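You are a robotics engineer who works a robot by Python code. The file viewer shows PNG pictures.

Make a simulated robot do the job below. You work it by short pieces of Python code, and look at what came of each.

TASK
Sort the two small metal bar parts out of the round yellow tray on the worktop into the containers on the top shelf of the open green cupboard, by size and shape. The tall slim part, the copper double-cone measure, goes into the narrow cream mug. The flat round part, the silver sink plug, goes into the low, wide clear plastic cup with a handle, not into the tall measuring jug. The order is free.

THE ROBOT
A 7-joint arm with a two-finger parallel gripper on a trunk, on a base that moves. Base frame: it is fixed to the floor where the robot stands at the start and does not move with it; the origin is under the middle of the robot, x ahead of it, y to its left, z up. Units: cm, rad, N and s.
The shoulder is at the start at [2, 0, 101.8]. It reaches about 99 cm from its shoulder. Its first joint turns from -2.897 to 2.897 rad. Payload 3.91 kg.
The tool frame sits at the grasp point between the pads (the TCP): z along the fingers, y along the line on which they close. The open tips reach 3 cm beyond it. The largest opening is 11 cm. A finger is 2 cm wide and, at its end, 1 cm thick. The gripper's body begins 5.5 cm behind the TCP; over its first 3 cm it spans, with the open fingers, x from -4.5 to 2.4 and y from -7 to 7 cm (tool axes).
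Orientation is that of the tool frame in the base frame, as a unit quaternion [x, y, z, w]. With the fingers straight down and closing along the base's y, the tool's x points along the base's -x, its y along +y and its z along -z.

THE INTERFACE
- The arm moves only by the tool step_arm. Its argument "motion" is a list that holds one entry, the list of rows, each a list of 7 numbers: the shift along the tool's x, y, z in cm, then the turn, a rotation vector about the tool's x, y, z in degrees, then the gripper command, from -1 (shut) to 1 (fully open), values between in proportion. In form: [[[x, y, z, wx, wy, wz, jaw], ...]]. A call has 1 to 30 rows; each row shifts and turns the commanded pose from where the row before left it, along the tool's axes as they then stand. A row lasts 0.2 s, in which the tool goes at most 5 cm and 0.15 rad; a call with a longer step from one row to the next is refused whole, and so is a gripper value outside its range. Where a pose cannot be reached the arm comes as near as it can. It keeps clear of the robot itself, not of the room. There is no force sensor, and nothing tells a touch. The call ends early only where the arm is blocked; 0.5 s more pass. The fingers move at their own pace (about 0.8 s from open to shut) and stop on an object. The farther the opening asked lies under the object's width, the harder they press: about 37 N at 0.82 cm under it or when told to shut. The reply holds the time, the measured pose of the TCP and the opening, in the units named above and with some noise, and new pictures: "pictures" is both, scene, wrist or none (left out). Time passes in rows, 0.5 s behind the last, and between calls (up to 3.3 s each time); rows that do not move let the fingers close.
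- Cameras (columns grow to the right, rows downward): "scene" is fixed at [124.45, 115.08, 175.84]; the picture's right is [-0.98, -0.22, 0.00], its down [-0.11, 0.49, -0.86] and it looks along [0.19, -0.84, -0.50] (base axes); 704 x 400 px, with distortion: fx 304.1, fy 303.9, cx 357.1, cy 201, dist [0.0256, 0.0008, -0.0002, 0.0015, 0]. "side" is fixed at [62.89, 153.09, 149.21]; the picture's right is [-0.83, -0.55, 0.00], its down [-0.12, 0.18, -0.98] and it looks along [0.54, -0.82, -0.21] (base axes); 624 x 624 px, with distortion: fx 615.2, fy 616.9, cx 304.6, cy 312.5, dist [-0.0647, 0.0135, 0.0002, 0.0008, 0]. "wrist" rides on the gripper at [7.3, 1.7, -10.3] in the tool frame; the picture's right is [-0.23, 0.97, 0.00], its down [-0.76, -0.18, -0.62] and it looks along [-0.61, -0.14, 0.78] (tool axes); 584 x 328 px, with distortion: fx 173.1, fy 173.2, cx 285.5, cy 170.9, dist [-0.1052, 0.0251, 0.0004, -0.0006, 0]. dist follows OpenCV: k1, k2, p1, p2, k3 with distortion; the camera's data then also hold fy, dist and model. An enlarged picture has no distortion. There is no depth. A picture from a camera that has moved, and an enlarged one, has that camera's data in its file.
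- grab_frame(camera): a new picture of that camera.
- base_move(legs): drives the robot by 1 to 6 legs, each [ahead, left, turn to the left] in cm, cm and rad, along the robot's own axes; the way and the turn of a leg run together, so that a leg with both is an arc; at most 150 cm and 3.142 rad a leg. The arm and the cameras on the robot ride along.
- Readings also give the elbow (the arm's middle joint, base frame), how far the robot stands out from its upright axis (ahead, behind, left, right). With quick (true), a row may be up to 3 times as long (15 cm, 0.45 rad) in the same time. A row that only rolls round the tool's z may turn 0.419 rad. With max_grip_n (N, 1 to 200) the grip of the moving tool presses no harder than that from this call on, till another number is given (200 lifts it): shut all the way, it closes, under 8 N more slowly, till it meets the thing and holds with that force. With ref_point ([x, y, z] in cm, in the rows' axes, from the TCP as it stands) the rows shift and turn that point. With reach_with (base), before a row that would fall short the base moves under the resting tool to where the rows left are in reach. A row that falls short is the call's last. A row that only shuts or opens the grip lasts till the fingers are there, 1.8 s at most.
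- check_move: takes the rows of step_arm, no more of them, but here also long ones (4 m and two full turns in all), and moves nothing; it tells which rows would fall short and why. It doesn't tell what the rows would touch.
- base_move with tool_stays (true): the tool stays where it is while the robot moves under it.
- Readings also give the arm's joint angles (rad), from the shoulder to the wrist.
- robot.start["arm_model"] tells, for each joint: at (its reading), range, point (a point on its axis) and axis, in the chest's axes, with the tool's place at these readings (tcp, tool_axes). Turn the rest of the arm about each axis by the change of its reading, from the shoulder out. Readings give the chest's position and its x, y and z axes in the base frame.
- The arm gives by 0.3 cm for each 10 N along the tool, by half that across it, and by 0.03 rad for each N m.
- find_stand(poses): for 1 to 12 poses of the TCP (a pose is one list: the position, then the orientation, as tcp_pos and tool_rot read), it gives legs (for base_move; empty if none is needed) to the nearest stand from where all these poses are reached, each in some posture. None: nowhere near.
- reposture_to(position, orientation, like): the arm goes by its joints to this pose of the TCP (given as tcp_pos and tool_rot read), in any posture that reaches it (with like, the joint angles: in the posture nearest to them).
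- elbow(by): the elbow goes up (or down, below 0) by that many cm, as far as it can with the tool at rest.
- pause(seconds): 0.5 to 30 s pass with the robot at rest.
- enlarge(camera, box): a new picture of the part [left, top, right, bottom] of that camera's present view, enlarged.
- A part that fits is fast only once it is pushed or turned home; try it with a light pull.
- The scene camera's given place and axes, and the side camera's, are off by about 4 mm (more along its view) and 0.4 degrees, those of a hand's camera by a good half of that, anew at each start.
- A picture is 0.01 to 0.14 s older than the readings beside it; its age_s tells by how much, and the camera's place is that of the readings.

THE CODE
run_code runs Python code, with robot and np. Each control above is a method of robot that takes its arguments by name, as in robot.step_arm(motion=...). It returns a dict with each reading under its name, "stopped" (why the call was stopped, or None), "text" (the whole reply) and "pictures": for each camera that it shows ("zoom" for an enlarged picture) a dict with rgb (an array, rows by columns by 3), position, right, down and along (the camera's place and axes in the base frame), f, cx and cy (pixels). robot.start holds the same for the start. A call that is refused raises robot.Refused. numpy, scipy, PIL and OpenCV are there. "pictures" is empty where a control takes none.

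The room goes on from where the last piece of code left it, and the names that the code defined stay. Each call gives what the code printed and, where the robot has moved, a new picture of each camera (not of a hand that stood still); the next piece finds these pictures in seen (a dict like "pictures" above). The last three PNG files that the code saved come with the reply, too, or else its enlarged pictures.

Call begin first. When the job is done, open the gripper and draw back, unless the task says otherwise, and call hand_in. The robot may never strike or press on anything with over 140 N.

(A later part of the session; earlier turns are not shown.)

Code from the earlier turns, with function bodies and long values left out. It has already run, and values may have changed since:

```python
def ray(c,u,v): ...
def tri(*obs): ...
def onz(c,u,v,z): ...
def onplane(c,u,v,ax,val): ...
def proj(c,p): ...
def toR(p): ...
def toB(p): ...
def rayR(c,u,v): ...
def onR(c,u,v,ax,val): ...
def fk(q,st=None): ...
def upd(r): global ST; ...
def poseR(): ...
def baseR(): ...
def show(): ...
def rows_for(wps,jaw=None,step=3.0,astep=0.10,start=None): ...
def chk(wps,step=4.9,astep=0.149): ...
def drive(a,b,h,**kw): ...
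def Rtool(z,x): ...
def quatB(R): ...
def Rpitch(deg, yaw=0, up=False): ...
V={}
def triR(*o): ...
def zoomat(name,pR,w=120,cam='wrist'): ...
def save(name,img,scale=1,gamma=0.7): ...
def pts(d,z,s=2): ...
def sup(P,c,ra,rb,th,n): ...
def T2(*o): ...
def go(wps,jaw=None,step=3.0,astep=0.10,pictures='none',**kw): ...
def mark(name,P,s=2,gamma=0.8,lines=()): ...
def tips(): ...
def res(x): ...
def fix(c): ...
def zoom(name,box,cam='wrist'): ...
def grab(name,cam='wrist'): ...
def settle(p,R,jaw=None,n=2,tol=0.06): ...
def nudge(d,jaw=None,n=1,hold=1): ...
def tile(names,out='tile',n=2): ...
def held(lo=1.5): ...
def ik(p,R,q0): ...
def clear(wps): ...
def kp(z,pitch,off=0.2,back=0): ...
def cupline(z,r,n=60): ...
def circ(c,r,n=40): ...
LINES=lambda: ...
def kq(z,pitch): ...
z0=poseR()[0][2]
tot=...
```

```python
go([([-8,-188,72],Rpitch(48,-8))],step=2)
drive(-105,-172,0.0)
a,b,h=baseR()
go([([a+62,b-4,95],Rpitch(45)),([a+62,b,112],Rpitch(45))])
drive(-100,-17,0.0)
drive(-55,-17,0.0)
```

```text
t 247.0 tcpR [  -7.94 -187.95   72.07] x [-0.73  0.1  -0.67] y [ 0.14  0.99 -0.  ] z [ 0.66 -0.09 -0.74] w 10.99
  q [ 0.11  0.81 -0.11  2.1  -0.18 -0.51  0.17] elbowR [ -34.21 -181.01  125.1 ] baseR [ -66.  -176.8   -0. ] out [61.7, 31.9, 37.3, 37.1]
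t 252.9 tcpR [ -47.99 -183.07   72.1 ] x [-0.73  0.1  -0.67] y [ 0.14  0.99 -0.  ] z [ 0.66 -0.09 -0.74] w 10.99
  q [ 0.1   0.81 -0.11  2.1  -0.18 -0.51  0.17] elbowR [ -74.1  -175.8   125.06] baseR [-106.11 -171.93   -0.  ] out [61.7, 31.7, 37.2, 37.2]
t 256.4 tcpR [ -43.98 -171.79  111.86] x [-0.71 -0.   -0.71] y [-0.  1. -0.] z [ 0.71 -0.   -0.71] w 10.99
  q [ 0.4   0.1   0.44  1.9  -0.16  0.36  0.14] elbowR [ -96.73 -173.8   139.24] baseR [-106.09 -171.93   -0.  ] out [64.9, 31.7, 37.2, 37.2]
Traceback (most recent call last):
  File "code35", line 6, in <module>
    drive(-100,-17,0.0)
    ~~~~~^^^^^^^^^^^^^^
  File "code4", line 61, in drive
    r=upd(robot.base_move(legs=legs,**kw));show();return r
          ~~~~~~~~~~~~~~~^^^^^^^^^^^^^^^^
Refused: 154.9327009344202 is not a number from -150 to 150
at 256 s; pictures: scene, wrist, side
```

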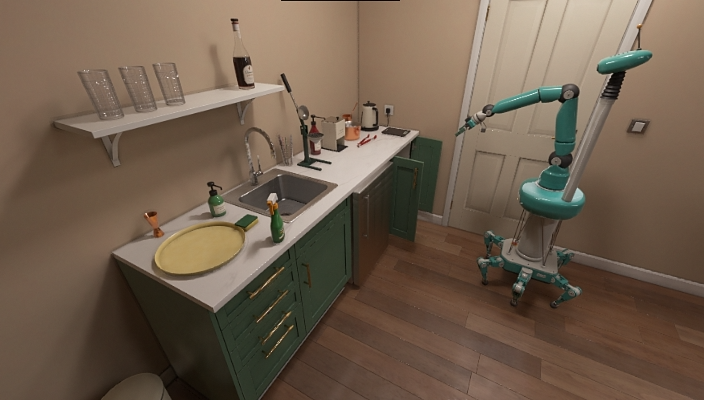

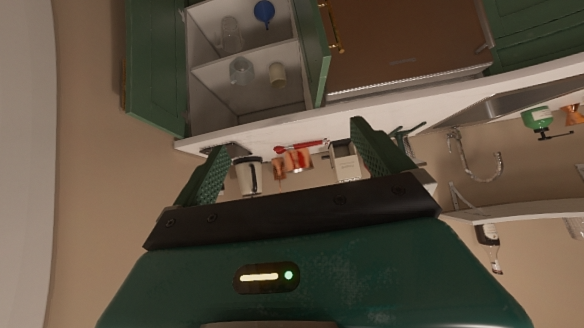

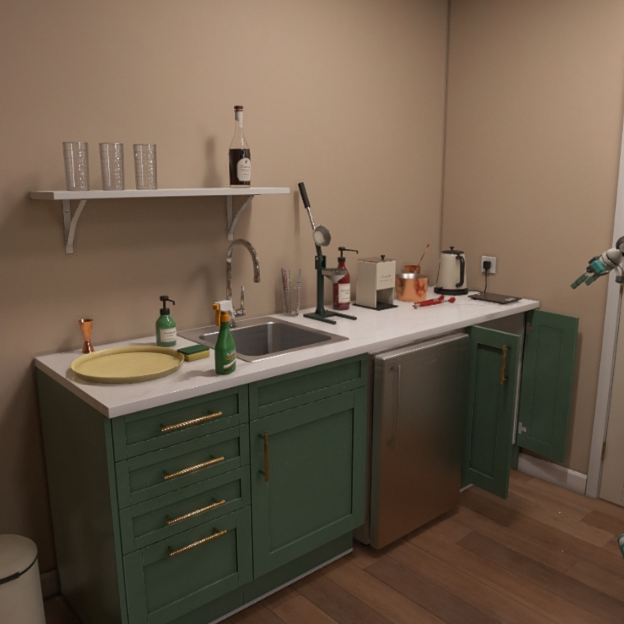

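```python
drive(-98,-40,0.0)
drive(-85,-16,0.0)
drive(-52,-16,0.0)
drive(-40,-16,0.0)
```

```text
t 273.0 tcpR [-36.97 -40.04 111.64] x [-0.71 -0.02 -0.71] y [-0.02  1.   -0.  ] z [ 0.71  0.01 -0.71] w 10.99
  q [ 0.4   0.1   0.44  1.9  -0.15  0.36  0.13] elbowR [-89.52 -42.65 139.21] baseR [-99.07 -41.43   0.02] out [64.9, 33.1, 37.1, 37.2]
t 277.4 tcpR [-22.69 -15.45 111.68] x [-0.71 -0.01 -0.71] y [-0.01  1.   -0.  ] z [ 0.71  0.   -0.71] w 10.99
  q [ 0.4   0.1   0.44  1.91 -0.15  0.36  0.13] elbowR [-75.19 -17.82 139.11] baseR [-84.76 -16.08   0.01] out [64.9, 33.3, 37.2, 37.3]
t 282.7 tcpR [  9.74 -16.04 111.8 ] x [-0.71 -0.   -0.71] y [ 0.  1. -0.] z [ 0.71 -0.   -0.71] w 10.99
  q [ 0.4   0.1   0.44  1.91 -0.15  0.36  0.14] elbowR [-42.99 -17.73 139.23] baseR [-52.48 -16.27  -0.01] out [64.9, 32.5, 37.1, 37.3]
t 285.5 tcpR [ 22.08 -15.31 111.86] x [-0.71 -0.01 -0.71] y [-0.01  1.   -0.  ] z [ 0.71  0.   -0.71] w 10.99
  q [ 0.4   0.1   0.44  1.9  -0.15  0.36  0.13] elbowR [-30.37 -17.41 139.25] baseR [-40.   -16.11   0.  ] out [64.9, 32.4, 37.3, 37.3]
at 285 s; pictures: scene, wrist, side
```

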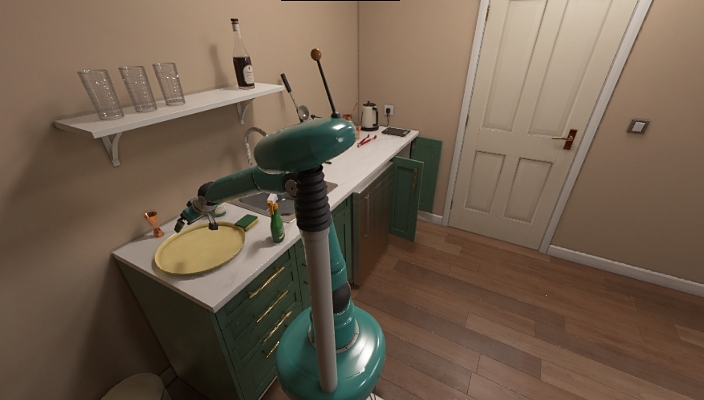

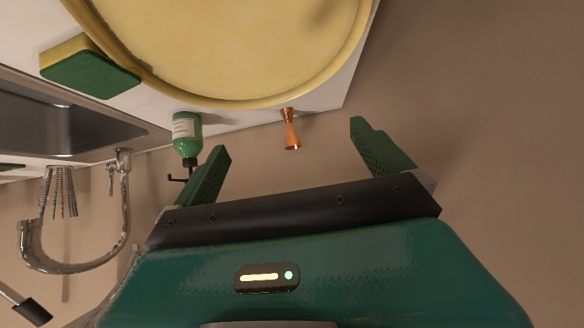

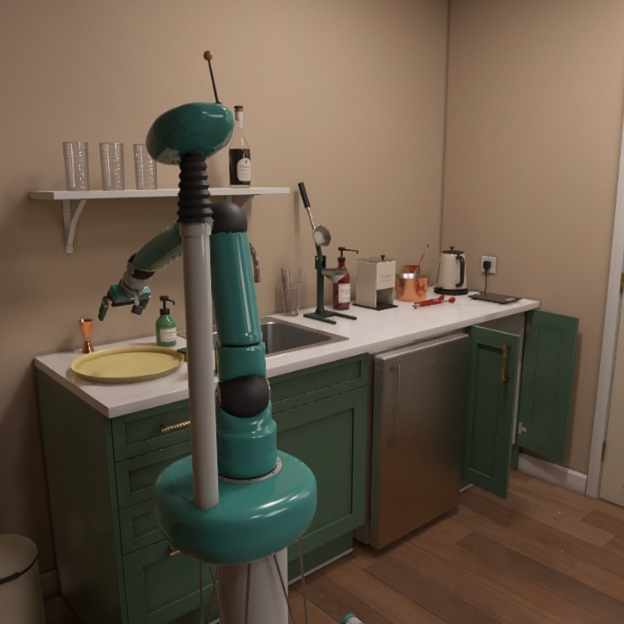

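```python
J0=np.array([56.8,-17.1,102.2])
go([([42,-17,111],Rpitch(52))],step=2.5)
zoomat('j1',J0-[0,0,5],150)
go([([45,-12,107],Rpitch(35,-10))],step=2)
zoomat('j2',J0-[0,0,5],190)
go([([46,-17,102.5],Rpitch(22))],step=2)
zoomat('j3',J0-[0,0,5],230)
for n in['j1','j2','j3']: mark(n,[J0],lines=[circ(J0,2.5),circ([56.8,-17.1,91],2.2)])
```

```text
t 287.8 tcpR [ 42.26 -16.8  110.99] x [-0.79 -0.   -0.62] y [-0.  1.  0.] z [ 0.62  0.   -0.79] w 10.99
  q [ 0.2   0.71  0.35  1.01 -0.31  0.79  0.14] elbowR [-10.36 -20.37 127.89] baseR [-40.01 -16.1    0.  ] out [84.8, 32.4, 37.3, 37.3]
t 289.1 tcpR [ 44.94 -12.26 106.85] x [-0.56  0.1  -0.82] y [0.17 0.99 0.  ] z [ 0.81 -0.14 -0.57] w 10.99
  q [-0.14  0.71 -0.07  1.2  -0.57  0.35  0.74] elbowR [-10.46 -12.42 128.11] baseR [-40.01 -16.11   0.  ] out [89.0, 32.4, 37.3, 37.3]
t 290.3 tcpR [ 45.87 -16.87 102.67] x [-0.37  0.   -0.93] y [ 0.01  1.   -0.  ] z [ 0.93 -0.01 -0.37] w 10.99
  q [-0.2   0.76 -0.34  1.37 -0.63 -0.2   0.82] elbowR [ -9.61 -11.46 126.73] baseR [-40.01 -16.1    0.  ] out [89.0, 32.4, 37.3, 37.3]
at 290 s; pictures: scene, wrist, side, j1.png, j2.png, j3.png
```

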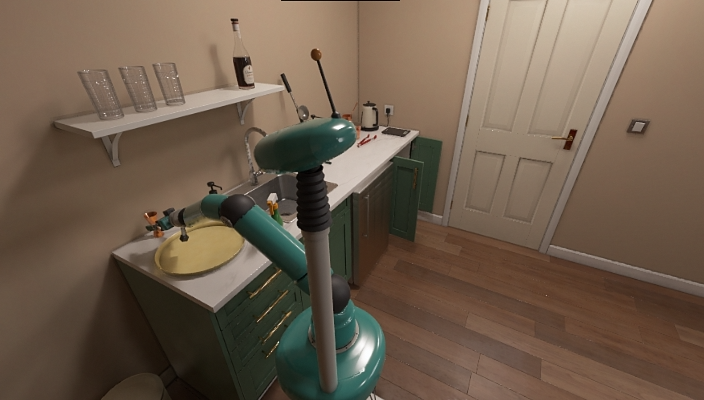

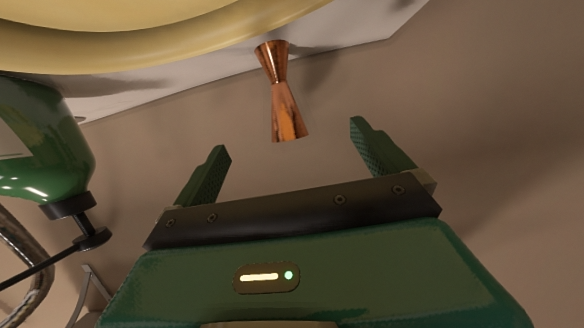

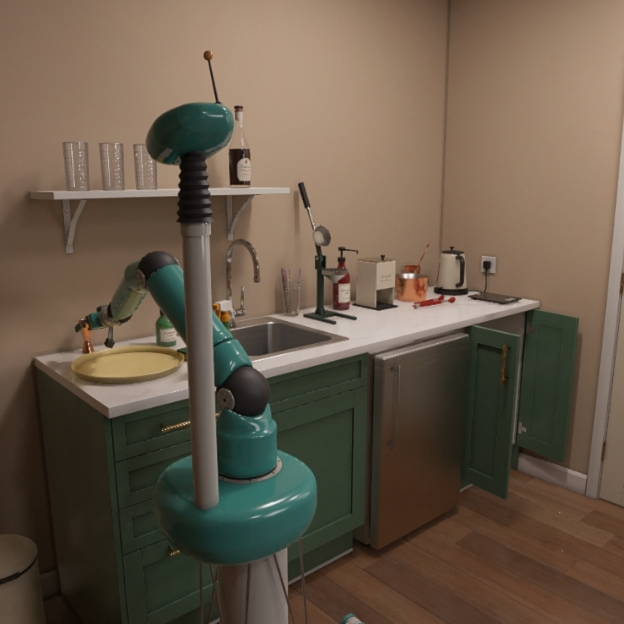

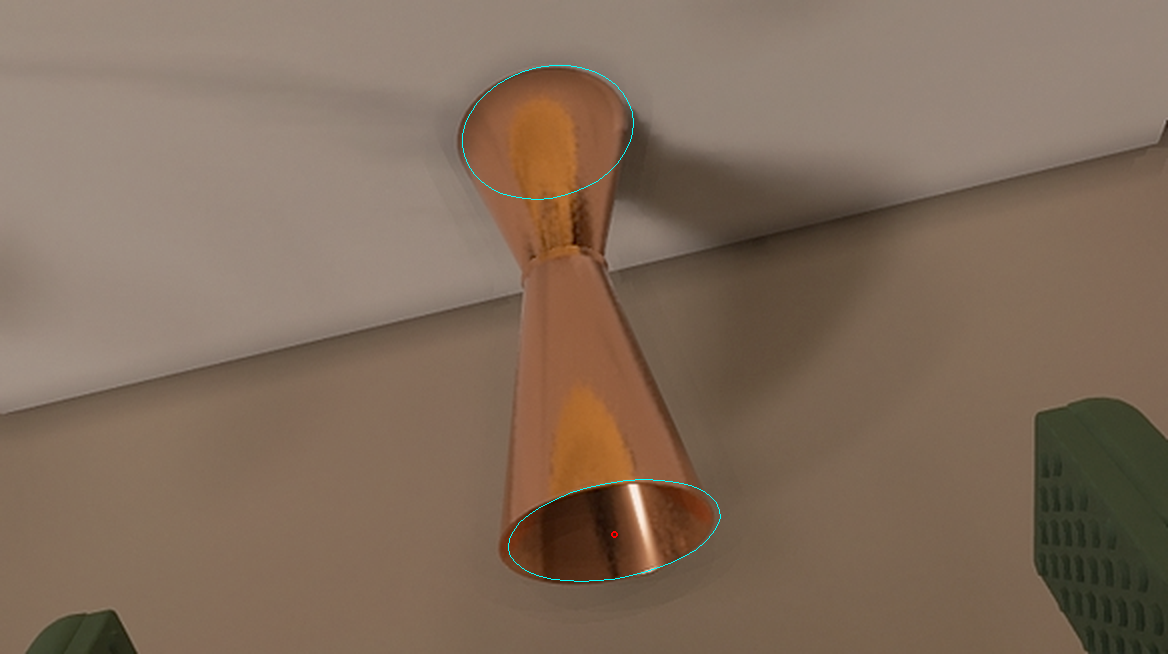

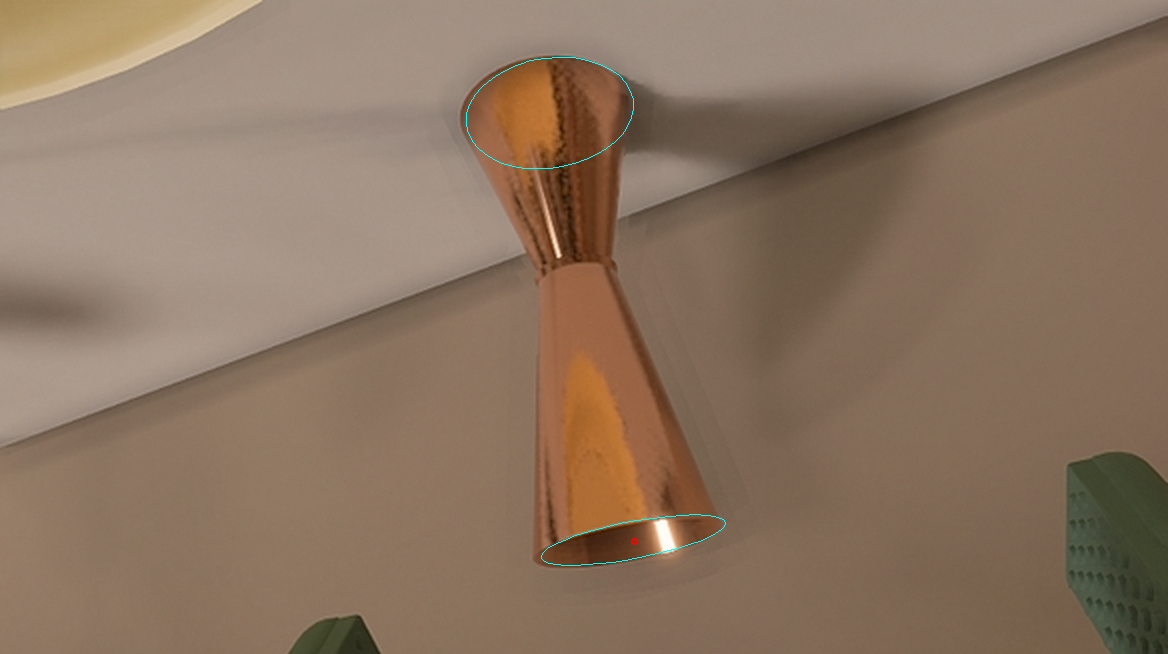

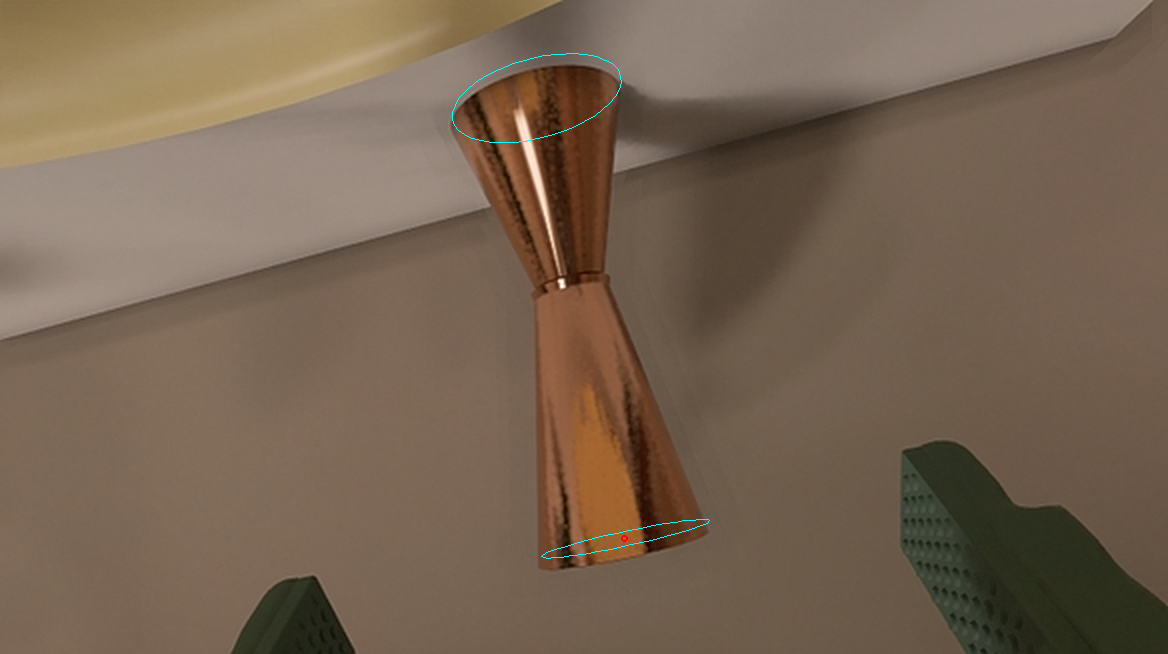

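```python
J0=np.array([56.8,-17.2,102.35]);Rj=Rpitch(17);JT=np.array([-0.35,0,1.2])
tj=J0-Rj@JT
chk([(tj,Rj)])
JAW=0.45
go([(tj-[6,0,0],Rj),(tj,Rj)],step=1.2,astep=0.05)
settle(tj,Rj,n=1,tol=0.15)
zoom('j4',[170,5,400,200]);zoomat('j4s',J0-[0,0,3],70,'side');zoomat('j4c',J0-[0,0,3],70,'scene')
mark('j4',tips()+[J0],lines=[circ(J0,2.55)]);save('j4s',V['j4s']['rgb'],1,.8);save('j4c',V['j4c']['rgb'],1,.8)
```

```text
every row is in reach
t 292.7 tcpR [ 55.61 -17.48 102.4 ] x [-0.3  -0.   -0.95] y [-0.  1. -0.] z [ 0.95  0.   -0.3 ] w 8.04
  q [ 0.01  1.04 -0.02  0.86 -0.82 -0.03  0.83] elbowR [ -3.15 -16.2  117.67] baseR [-40.01 -16.1    0.  ] out [98.6, 32.4, 37.3, 37.3]
t 293.3 tcpR [ 55.58 -17.03 102.37] x [-0.29  0.   -0.96] y [-0.  1.  0.] z [ 0.96  0.   -0.29] w 8.04
  q [-0.01  1.04 -0.06  0.86 -0.79 -0.05  0.84] elbowR [ -2.96 -16.08 117.64] baseR [-40.   -16.11   0.  ] out [98.6, 32.4, 37.3, 37.3]
at 293 s; pictures: scene, wrist, side, j4.png, j4s.png, j4c.png
```

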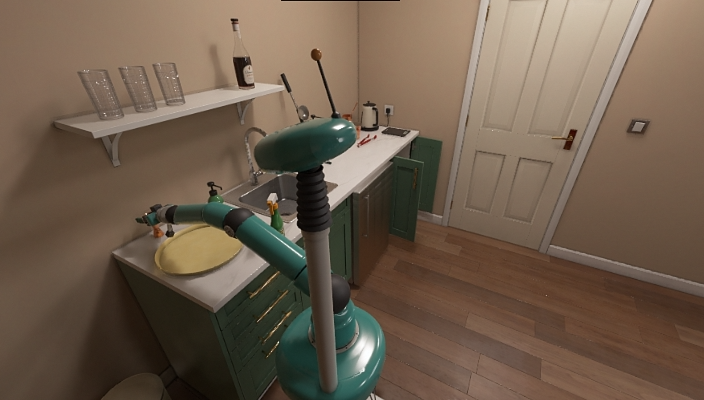

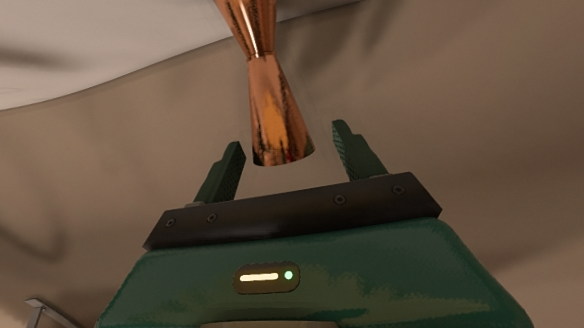

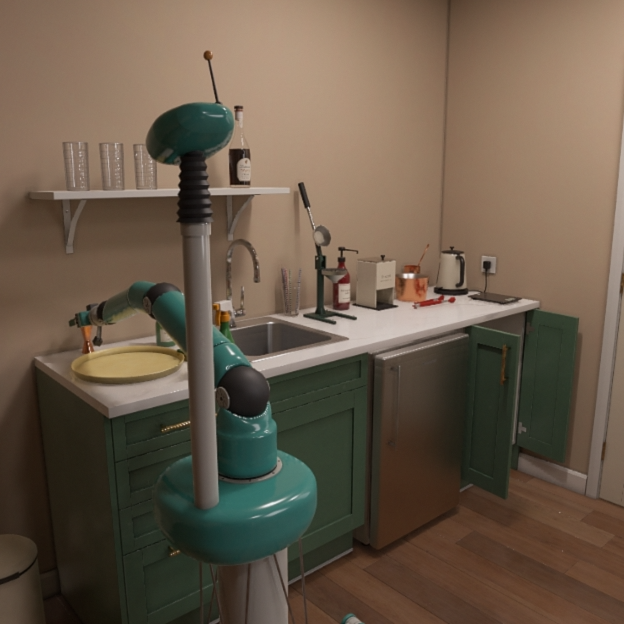

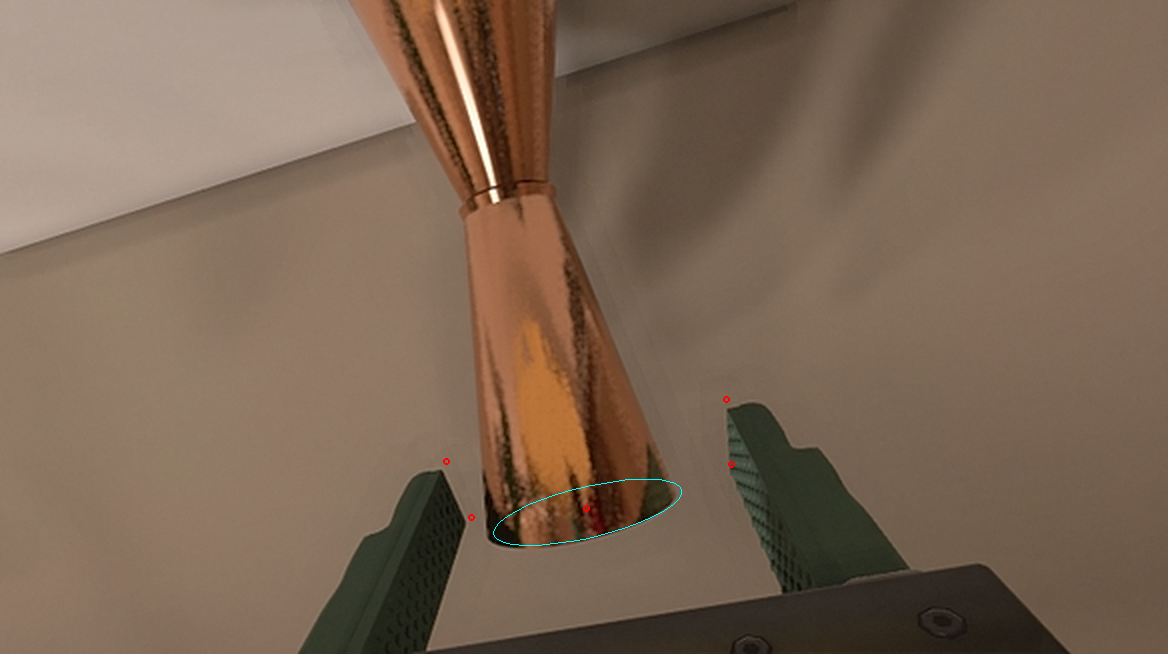

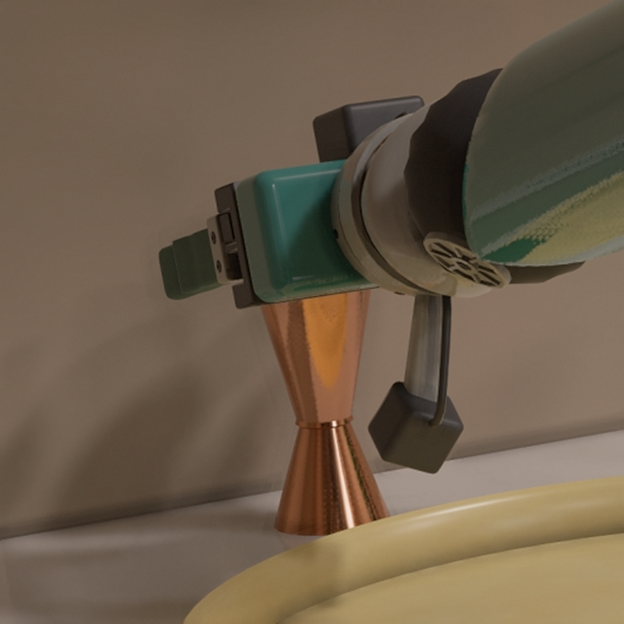

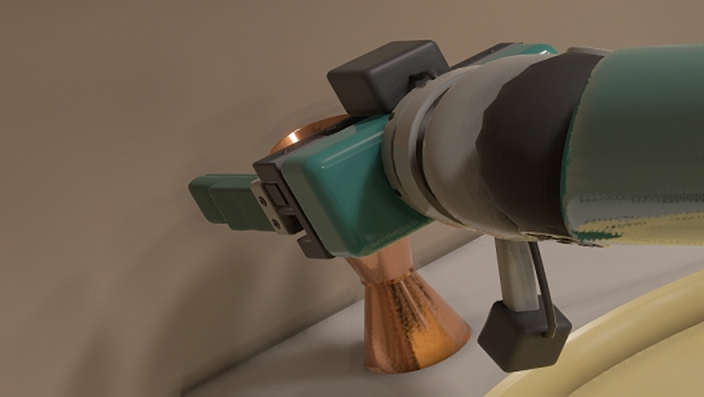

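```python
nudge([0,-0.22,0.0])
rows=[[0,0,0,0,0,0,float(j)] for j in [0.3,0.15,0.05,0.0,-0.05,-0.1,-0.15,-0.2]]
upd(robot.step_arm(motion=[rows],max_grip_n=35,pictures='none'))
JAW=-1.0
upd(robot.step_arm(motion=[[[0,0,0,0,0,0,-1]]*2],pictures='none'));show()
PJ=poseR();JT=PJ[1].T@(np.array([56.8,PJ[0][1],102.35])-PJ[0]);print('rim centre in tool',JT)
BJ=[130,0,450,180]
zoom('k0',BJ)
go([(PJ[0]+[0,0,1.2],Rj)],step=0.4);held(4)
zoom('k1',BJ)
upd(robot.pause(seconds=6));held(4)
zoom('k2',BJ)
tile(['k0','k1','k2'])
zoomat('k2s',J0-[0,0,3],70,'side');save('k2s',V['k2s']['rgb'],1,.8)
```

```text
asked [ 0.   -0.22  0.  ] got [-0.05 -0.26  0.12] now [ 55.53 -17.3  102.49] w 8.04
t 296.8 tcpR [ 55.39 -17.19 102.43] x [-0.29  0.   -0.96] y [-0.  1.  0.] z [ 0.96  0.01 -0.29] w 5.0
  q [-0.01  1.04 -0.06  0.86 -0.8  -0.05  0.84] elbowR [ -3.25 -16.02 117.79] baseR [-40.01 -16.1    0.  ] out [98.6, 32.4, 37.3, 37.3]
rim centre in tool [-0.34 -0.01  1.38]
t 298.1 tcpR [ 55.42 -17.3  103.49] x [-0.29 -0.   -0.96] y [ 0.  1. -0.] z [ 0.96 -0.   -0.29] w 5.0
  q [-0.01  1.02 -0.06  0.86 -0.8  -0.04  0.83] elbowR [ -3.49 -15.88 117.99] baseR [-40.01 -16.1    0.  ] out [98.6, 32.4, 37.3, 37.3]
at 304 s; pictures: scene, wrist, side, tile.png, k2s.png
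```

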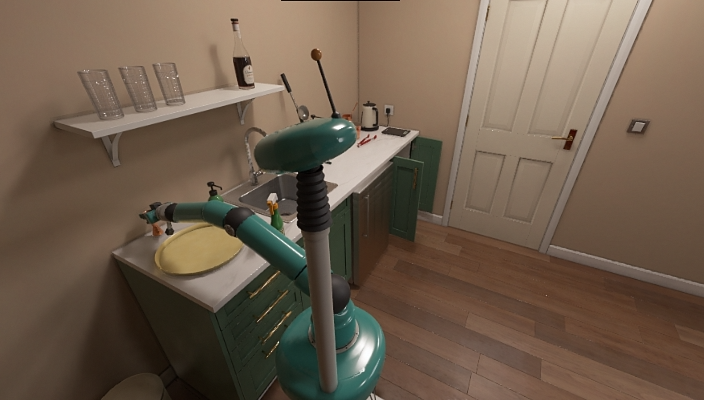

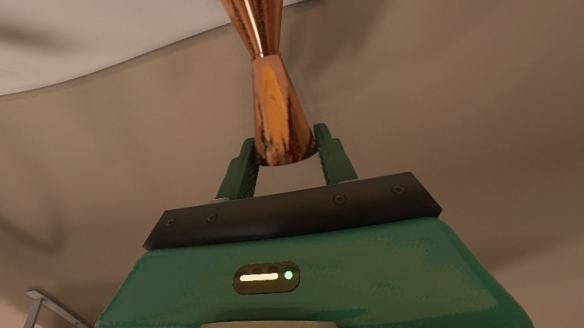

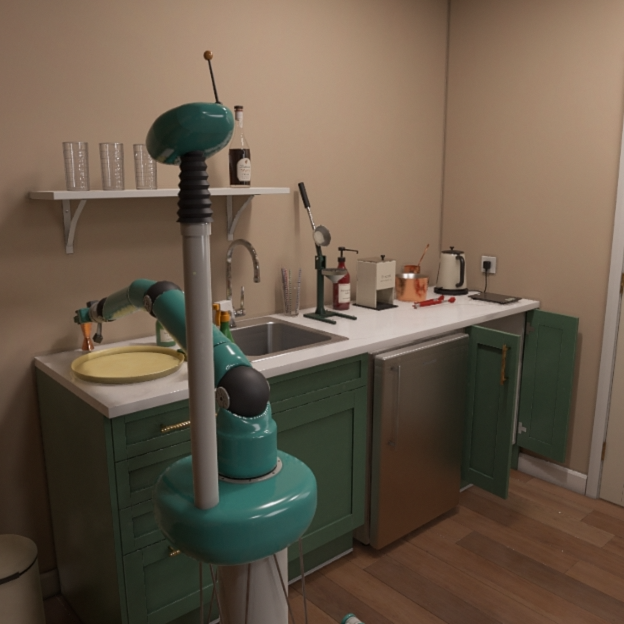

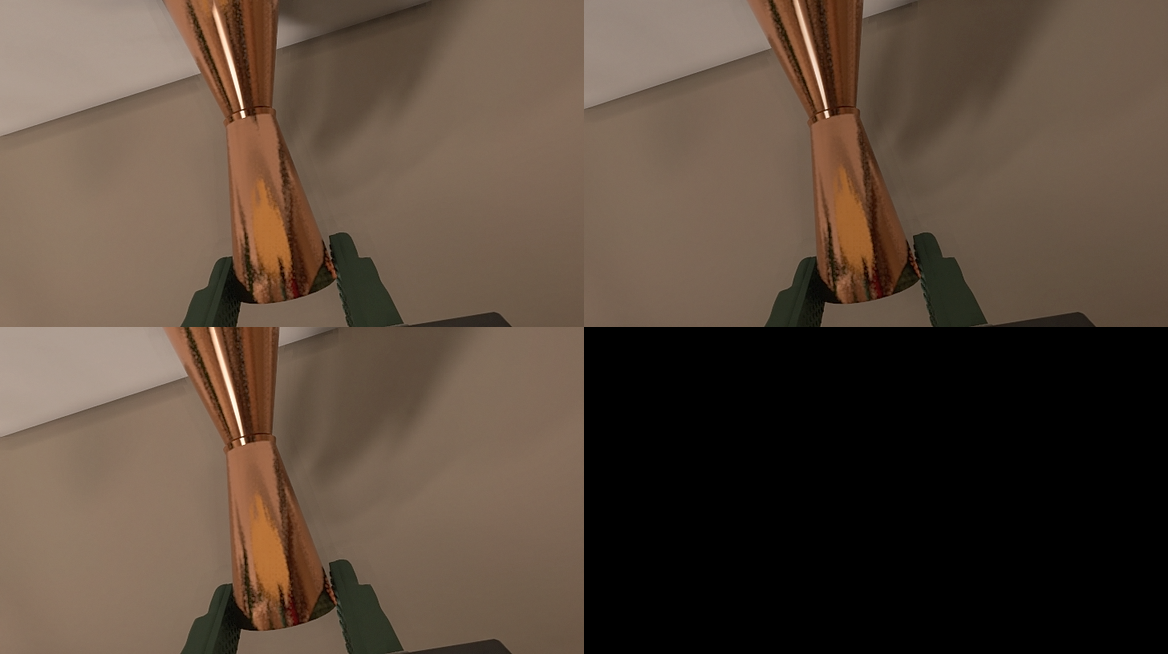

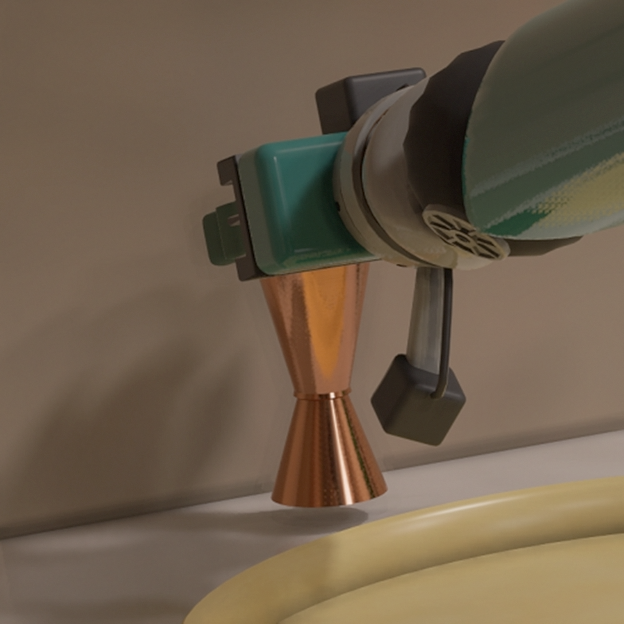

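```python
go([([55,-17.3,107],Rj),([30,-17,107],Rj)],step=1.2);held(4)
zoom('k3',BJ)
go([([36,-17,107],Rj),([28,-17,107],Rj),([28,-20,107],Rj),([28,-15,107],Rj),([28,-17,107],Rj)],step=2.2);held(4)
upd(robot.pause(seconds=8));held(4)
zoom('k4',BJ)
tile(['k0','k2','k3','k4'])
```

```text
t 309.2 tcpR [ 29.94 -16.88 106.88] x [-0.29 -0.   -0.96] y [-0.  1. -0.] z [ 0.96  0.   -0.29] w 5.0
  q [-0.61  0.41 -0.74  1.98 -0.34 -0.48  0.55] elbowR [-21.79  -7.78 135.3 ] baseR [-40.01 -16.1    0.  ] out [73.0, 32.4, 37.3, 37.3]
t 312.2 tcpR [ 27.88 -17.15 107.03] x [-0.29  0.   -0.96] y [0. 1. 0.] z [ 0.96 -0.   -0.29] w 5.0
  q [-0.64  0.36 -0.75  2.04 -0.3  -0.48  0.48] elbowR [-23.24  -8.74 136.24] baseR [-40.01 -16.1    0.  ] out [71.1, 32.4, 37.3, 37.3]
at 320 s; pictures: scene, wrist, side, tile.png
```

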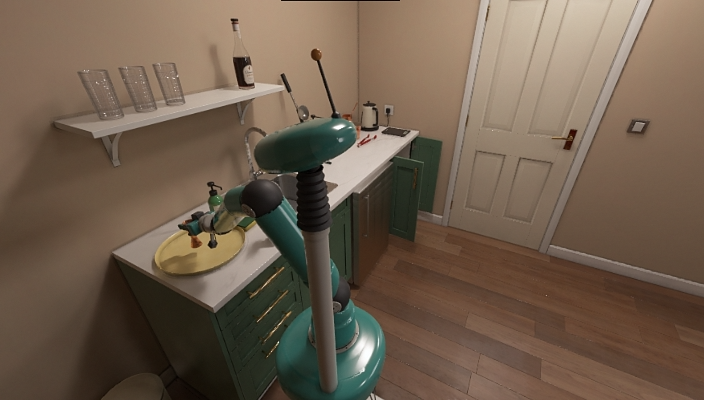

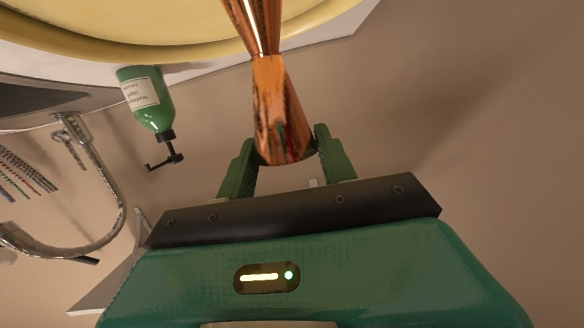

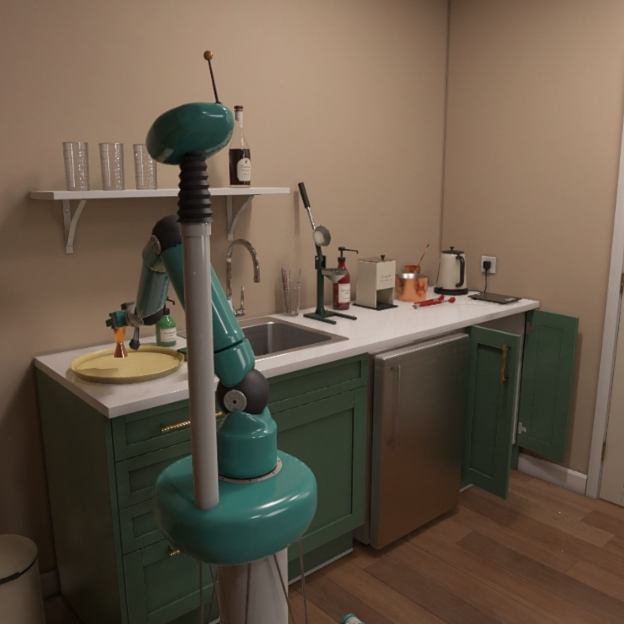

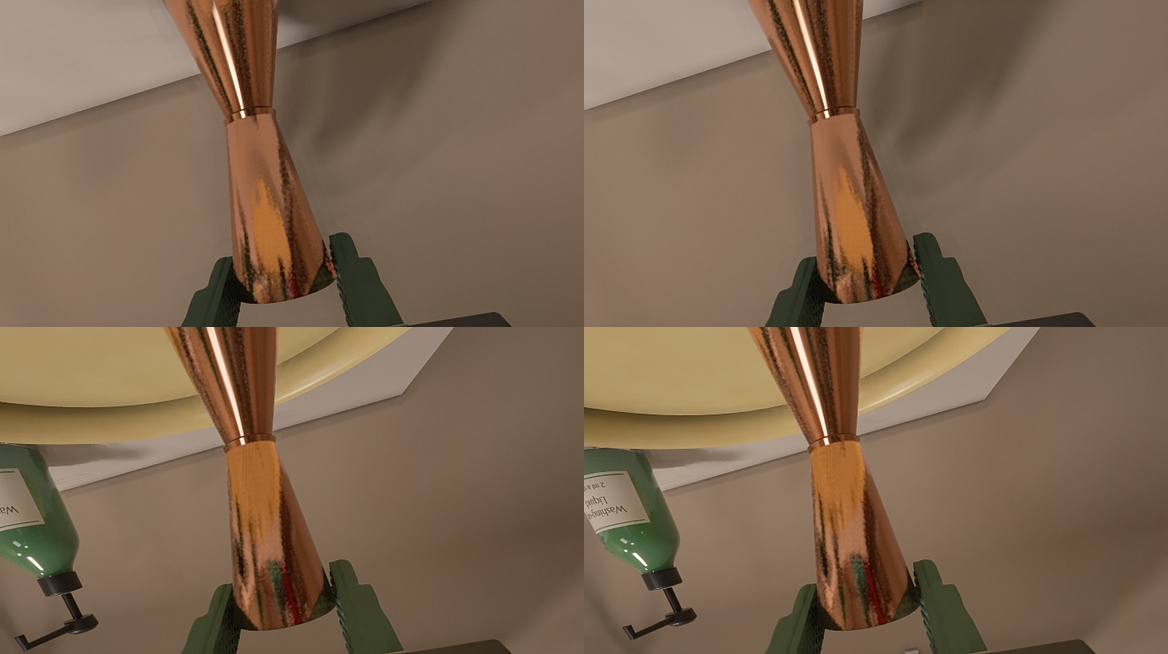

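```python
drive(-108,-20,0.0);held(4)
drive(-108,-165,0.0);held(4)
drive(-106,-176,0.0);held(4)
zoom('k5',BJ)
tile(['k0','k5'])
```

```text
t 329.2 tcpR [-40.22 -20.89 106.94] x [-0.29 -0.   -0.96] y [ 0.  1. -0.] z [ 0.96 -0.   -0.29] w 5.0
  q [-0.64  0.36 -0.75  2.04 -0.3  -0.48  0.48] elbowR [-91.49 -12.97 136.44] baseR [-107.7  -20.3    0. ] out [71.1, 30.9, 37.3, 37.0]
t 347.4 tcpR [ -41.59 -166.15  107.09] x [-0.29  0.01 -0.96] y [ 0.03  1.   -0.  ] z [ 0.96 -0.03 -0.29] w 5.0
  q [-0.64  0.36 -0.75  2.04 -0.3  -0.48  0.48] elbowR [ -92.57 -156.36  136.1 ] baseR [-109.57 -163.52   -0.02] out [71.1, 33.7, 37.2, 37.2]
t 350.2 tcpR [ -37.92 -177.12  106.9 ] x [-0.29  0.   -0.96] y [ 0.01  1.   -0.  ] z [ 0.96 -0.01 -0.29] w 5.0
  q [-0.64  0.36 -0.75  2.04 -0.3  -0.48  0.48] elbowR [ -89.03 -168.33  136.33] baseR [-106.13 -175.85   -0.01] out [71.1, 32.8, 37.2, 37.2]
at 350 s; pictures: scene, wrist, side, tile.png
```

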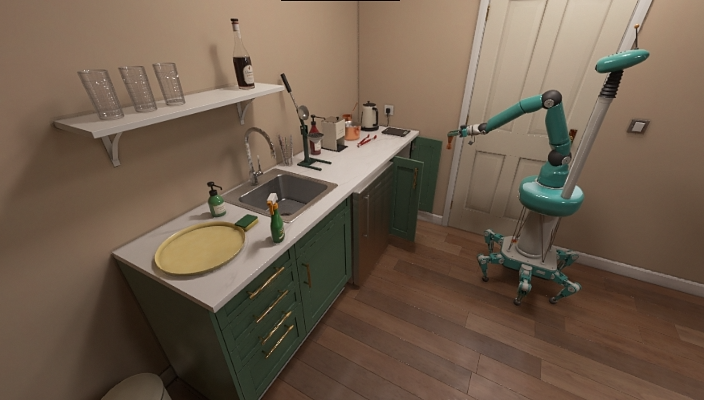

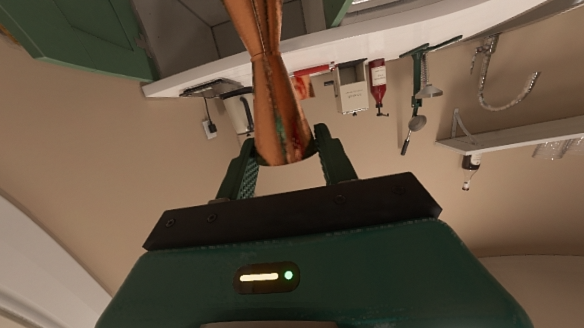

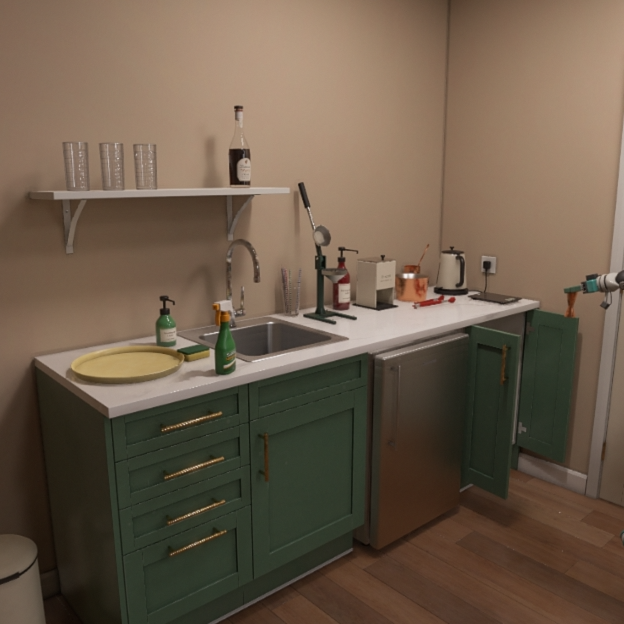

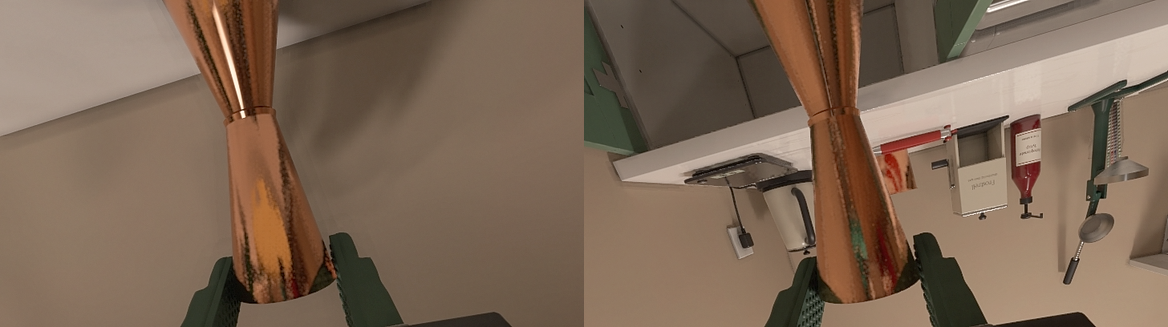

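```python
r=upd(robot.elbow(by=4));show();held(4)
JB=JT+11.3*np.array([np.cos(np.radians(17)),0,np.sin(np.radians(17))])
MC=np.array([19.5,-177.6]);YJ=7
def jp(z,pitch,back=0,side=0):
    R=Rpitch(pitch,YJ);d=np.array([np.cos(np.radians(YJ)),np.sin(np.radians(YJ))])
    return (np.r_[MC-d*back+[0,side],z]-R@JB,R)
a,b,h=baseR()
go([([a+66,b-8,76],Rpitch(14,4))],step=1.5,astep=0.05);held(4)
drive(-82,-177,0.0);held(4)
drive(-70,-177.5,0.0);held(4)
pathj=[jp(63.6,9,back=14,side=-2),jp(63.6,9,back=5),jp(63.4,9),jp(61,11),jp(58,15),jp(56,17),jp(53.2,17)]
clear(pathj);chk(pathj)
```

```text
t 351.2 tcpR [ -37.98 -177.28  107.03] x [-0.29  0.   -0.96] y [ 0.02  1.   -0.  ] z [ 0.96 -0.01 -0.29] w 5.0
  q [-0.46  0.32 -0.54  2.04 -0.22 -0.46  0.33] elbowR [ -89.48 -170.99  136.68] baseR [-106.12 -175.83   -0.01] out [71.1, 32.8, 37.2, 37.2]
t 356.0 tcpR [ -40.14 -183.95   76.21] x [-0.24 -0.02 -0.97] y [-0.07  1.   -0.  ] z [ 0.97  0.07 -0.24] w 5.0
  q [-0.17  1.04 -0.4   1.98 -0.2  -1.23  0.38] elbowR [ -69.47 -171.73  117.59] baseR [-106.12 -175.83   -0.01] out [69.2, 32.8, 37.2, 37.2]
t 360.2 tcpR [ -15.85 -184.39   76.11] x [-0.24 -0.02 -0.97] y [-0.07  1.   -0.  ] z [ 0.97  0.07 -0.24] w 5.0
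  q [-0.16  1.04 -0.4   1.98 -0.2  -1.23  0.38] elbowR [ -45.11 -172.25  117.77] baseR [ -81.78 -176.69    0.  ] out [69.2, 32.9, 37.2, 37.2]
t 363.0 tcpR [  -3.74 -185.02   76.21] x [-0.24 -0.02 -0.97] y [-0.08  1.   -0.  ] z [ 0.97  0.07 -0.24] w 5.0
  q [-0.16  1.04 -0.4   1.98 -0.2  -1.23  0.38] elbowR [ -33.26 -173.23  117.73] baseR [ -69.66 -177.65   -0.  ] out [69.2, 32.3, 37.2, 37.2]
tcp [   2.64 -181.66   74.67] err 0.00 q [-0.17  1.16 -0.36  1.76 -0.15 -1.2   0.36] wrist [ -17.46 -184.13   77.88] elb [ -31.59 -172.4   113.65] axis-to-top fore 19.5 hand 12.8 max b -179.3
tcp [  11.57 -178.57   74.67] err 0.00 q [-0.17  1.25 -0.33  1.44 -0.12 -0.98  0.37] wrist [  -8.53 -181.03   77.88] elb [ -30.68 -171.99  110.19] axis-to-top fore 12.3 hand 10.3 max b -176.9
tcp [  16.54 -177.96   74.47] err 0.00 q [-0.15  1.33 -0.33  1.22 -0.12 -0.84  0.39] wrist [  -3.56 -180.42   77.68] elb [ -29.99 -172.75  107.  ] axis-to-top fore 9.0 hand 9.7 max b -176.4
tcp [  16.92 -177.91   72.17] err 0.00 q [-0.14  1.38 -0.32  1.17 -0.13 -0.8   0.4 ] wrist [  -3.05 -180.36   76.08] elb [ -29.76 -173.    105.23] axis-to-top fore 9.6 hand 11.4 max b -175.9
tcp [  17.7  -177.81   69.33] err 0.00 q [-0.13  1.44 -0.32  1.08 -0.17 -0.7   0.43] wrist [  -1.96 -180.23   74.63] elb [ -29.57 -173.45  103.06] axis-to-top fore 9.9 hand 13.0 max b -175.7
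tcp [  18.09 -177.77   67.38] err 0.00 q [-0.12  1.48 -0.31  1.01 -0.19 -0.65  0.44] wrist [  -1.37 -180.15   73.37] elb [ -29.51 -173.8   101.38] axis-to-top fore 10.4 hand 14.1 max b -175.5
tcp [  18.09 -177.77   64.58] err 0.00 q [-0.11  1.55 -0.31  0.93 -0.17 -0.65  0.43] wrist [  -1.37 -180.15   70.57] elb [ -29.61 -174.21   98.57] axis-to-top fore 12.2 hand 16.8 max b -175.4
every row is in reach
at 363 s; pictures: scene, wrist, side
```

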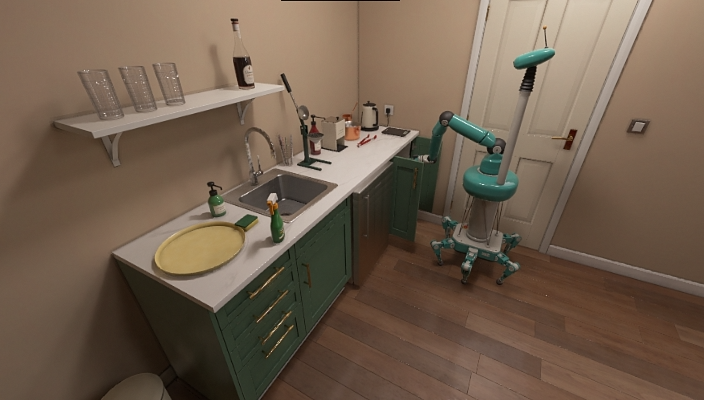

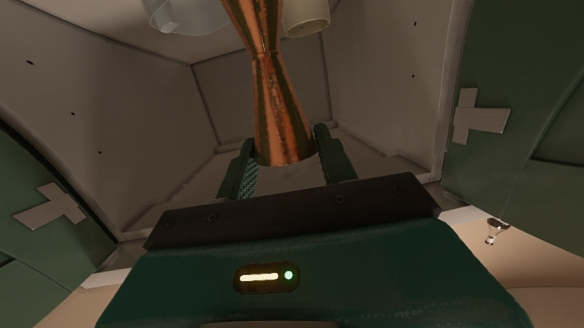

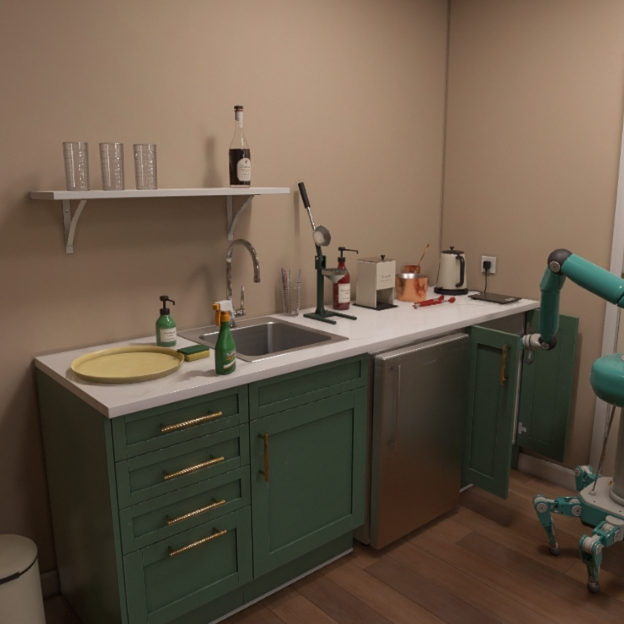

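```python
r=upd(robot.elbow(by=3));show();held(4)
pathj=[jp(63.8,11,back=14,side=-2),jp(63.8,11,back=7),jp(63.5,11),jp(61,13),jp(58,16),jp(56,17),jp(53.2,17)]
clear(pathj)
def jlines():
    p,R=poseR();ax=R@(JB-JT)/11.3;u=R[:,1];v=np.cross(ax,u);t=np.linspace(0,2*np.pi,40)
    return [p+R@JT+ax*s+r*(np.outer(np.cos(t),u)+np.outer(np.sin(t),v)) for s,r in [(0,2.55),(6.9,1.05),(11.3,2.25)]]
go(pathj[:2],step=1.2,astep=0.04);held(4)
grab('m1');mark('m1',[],lines=LINES()[2:3]+jlines(),gamma=0.65)
```

```text
t 363.9 tcpR [  -3.78 -185.04   76.25] x [-0.24 -0.02 -0.97] y [-0.07  1.   -0.  ] z [ 0.97  0.07 -0.24] w 5.0
  q [ 0.04  0.99 -0.18  1.98 -0.26 -1.19  0.2 ] elbowR [ -33.57 -179.07  119.38] baseR [ -69.67 -177.64   -0.  ] out [69.2, 32.3, 37.2, 37.2]
tcp [   3.03 -181.62   74.97] err 0.00 q [ 0.01  1.09 -0.15  1.75 -0.24 -1.11  0.2 ] wrist [ -16.95 -184.07   78.88] elb [ -32.12 -178.01  115.63] axis-to-top fore 18.9 hand 12.2 max b -182.0
tcp [   9.97 -178.76   74.97] err 0.00 q [-0.03  1.17 -0.13  1.52 -0.2  -0.95  0.21] wrist [ -10.   -181.21   78.88] elb [ -31.13 -176.75  112.8 ] axis-to-top fore 13.0 hand 10.0 max b -179.4
tcp [  16.92 -177.91   74.67] err 0.00 q [-0.02  1.3  -0.12  1.21 -0.21 -0.77  0.24] wrist [  -3.05 -180.36   78.58] elb [ -30.03 -176.8   108.19] axis-to-top fore 8.1 hand 9.0 max b -178.6
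tcp [  17.31 -177.86   72.26] err 0.00 q [-0.02  1.35 -0.12  1.15 -0.22 -0.72  0.25] wrist [  -2.52 -180.29   76.87] elb [ -29.74 -176.87  106.26] axis-to-top fore 8.7 hand 10.8 max b -178.5
tcp [  17.9  -177.79   69.36] err 0.00 q [-0.02  1.41 -0.11  1.07 -0.24 -0.65  0.27] wrist [  -1.66 -180.19   75.  ] elb [ -29.52 -176.99  103.82] axis-to-top fore 9.4 hand 12.6 max b -178.2
tcp [  18.09 -177.77   67.38] err 0.00 q [-0.01  1.46 -0.11  1.01 -0.25 -0.63  0.28] wrist [  -1.36 -180.15   73.37] elb [ -29.46 -177.09  101.98] axis-to-top fore 10.2 hand 14.1 max b -178.1
tcp [  18.09 -177.77   64.58] err 0.00 q [-0.01  1.53 -0.11  0.93 -0.24 -0.62  0.27] wrist [  -1.36 -180.15   70.57] elb [ -29.54 -177.23   99.11] axis-to-top fore 12.0 hand 16.8 max b -178.0
t 367.1 tcpR [  10.14 -178.93   75.  ] x [-0.19 -0.02 -0.98] y [-0.12  0.99  0.  ] z [ 0.97  0.12 -0.19] w 5.0
  q [-0.02  1.18 -0.12  1.51 -0.21 -0.94  0.21] elbowR [ -31.05 -177.27  112.72] baseR [ -69.67 -177.65   -0.  ] out [83.2, 32.3, 37.2, 37.2]
at 367 s; pictures: scene, wrist, side, m1.png
```

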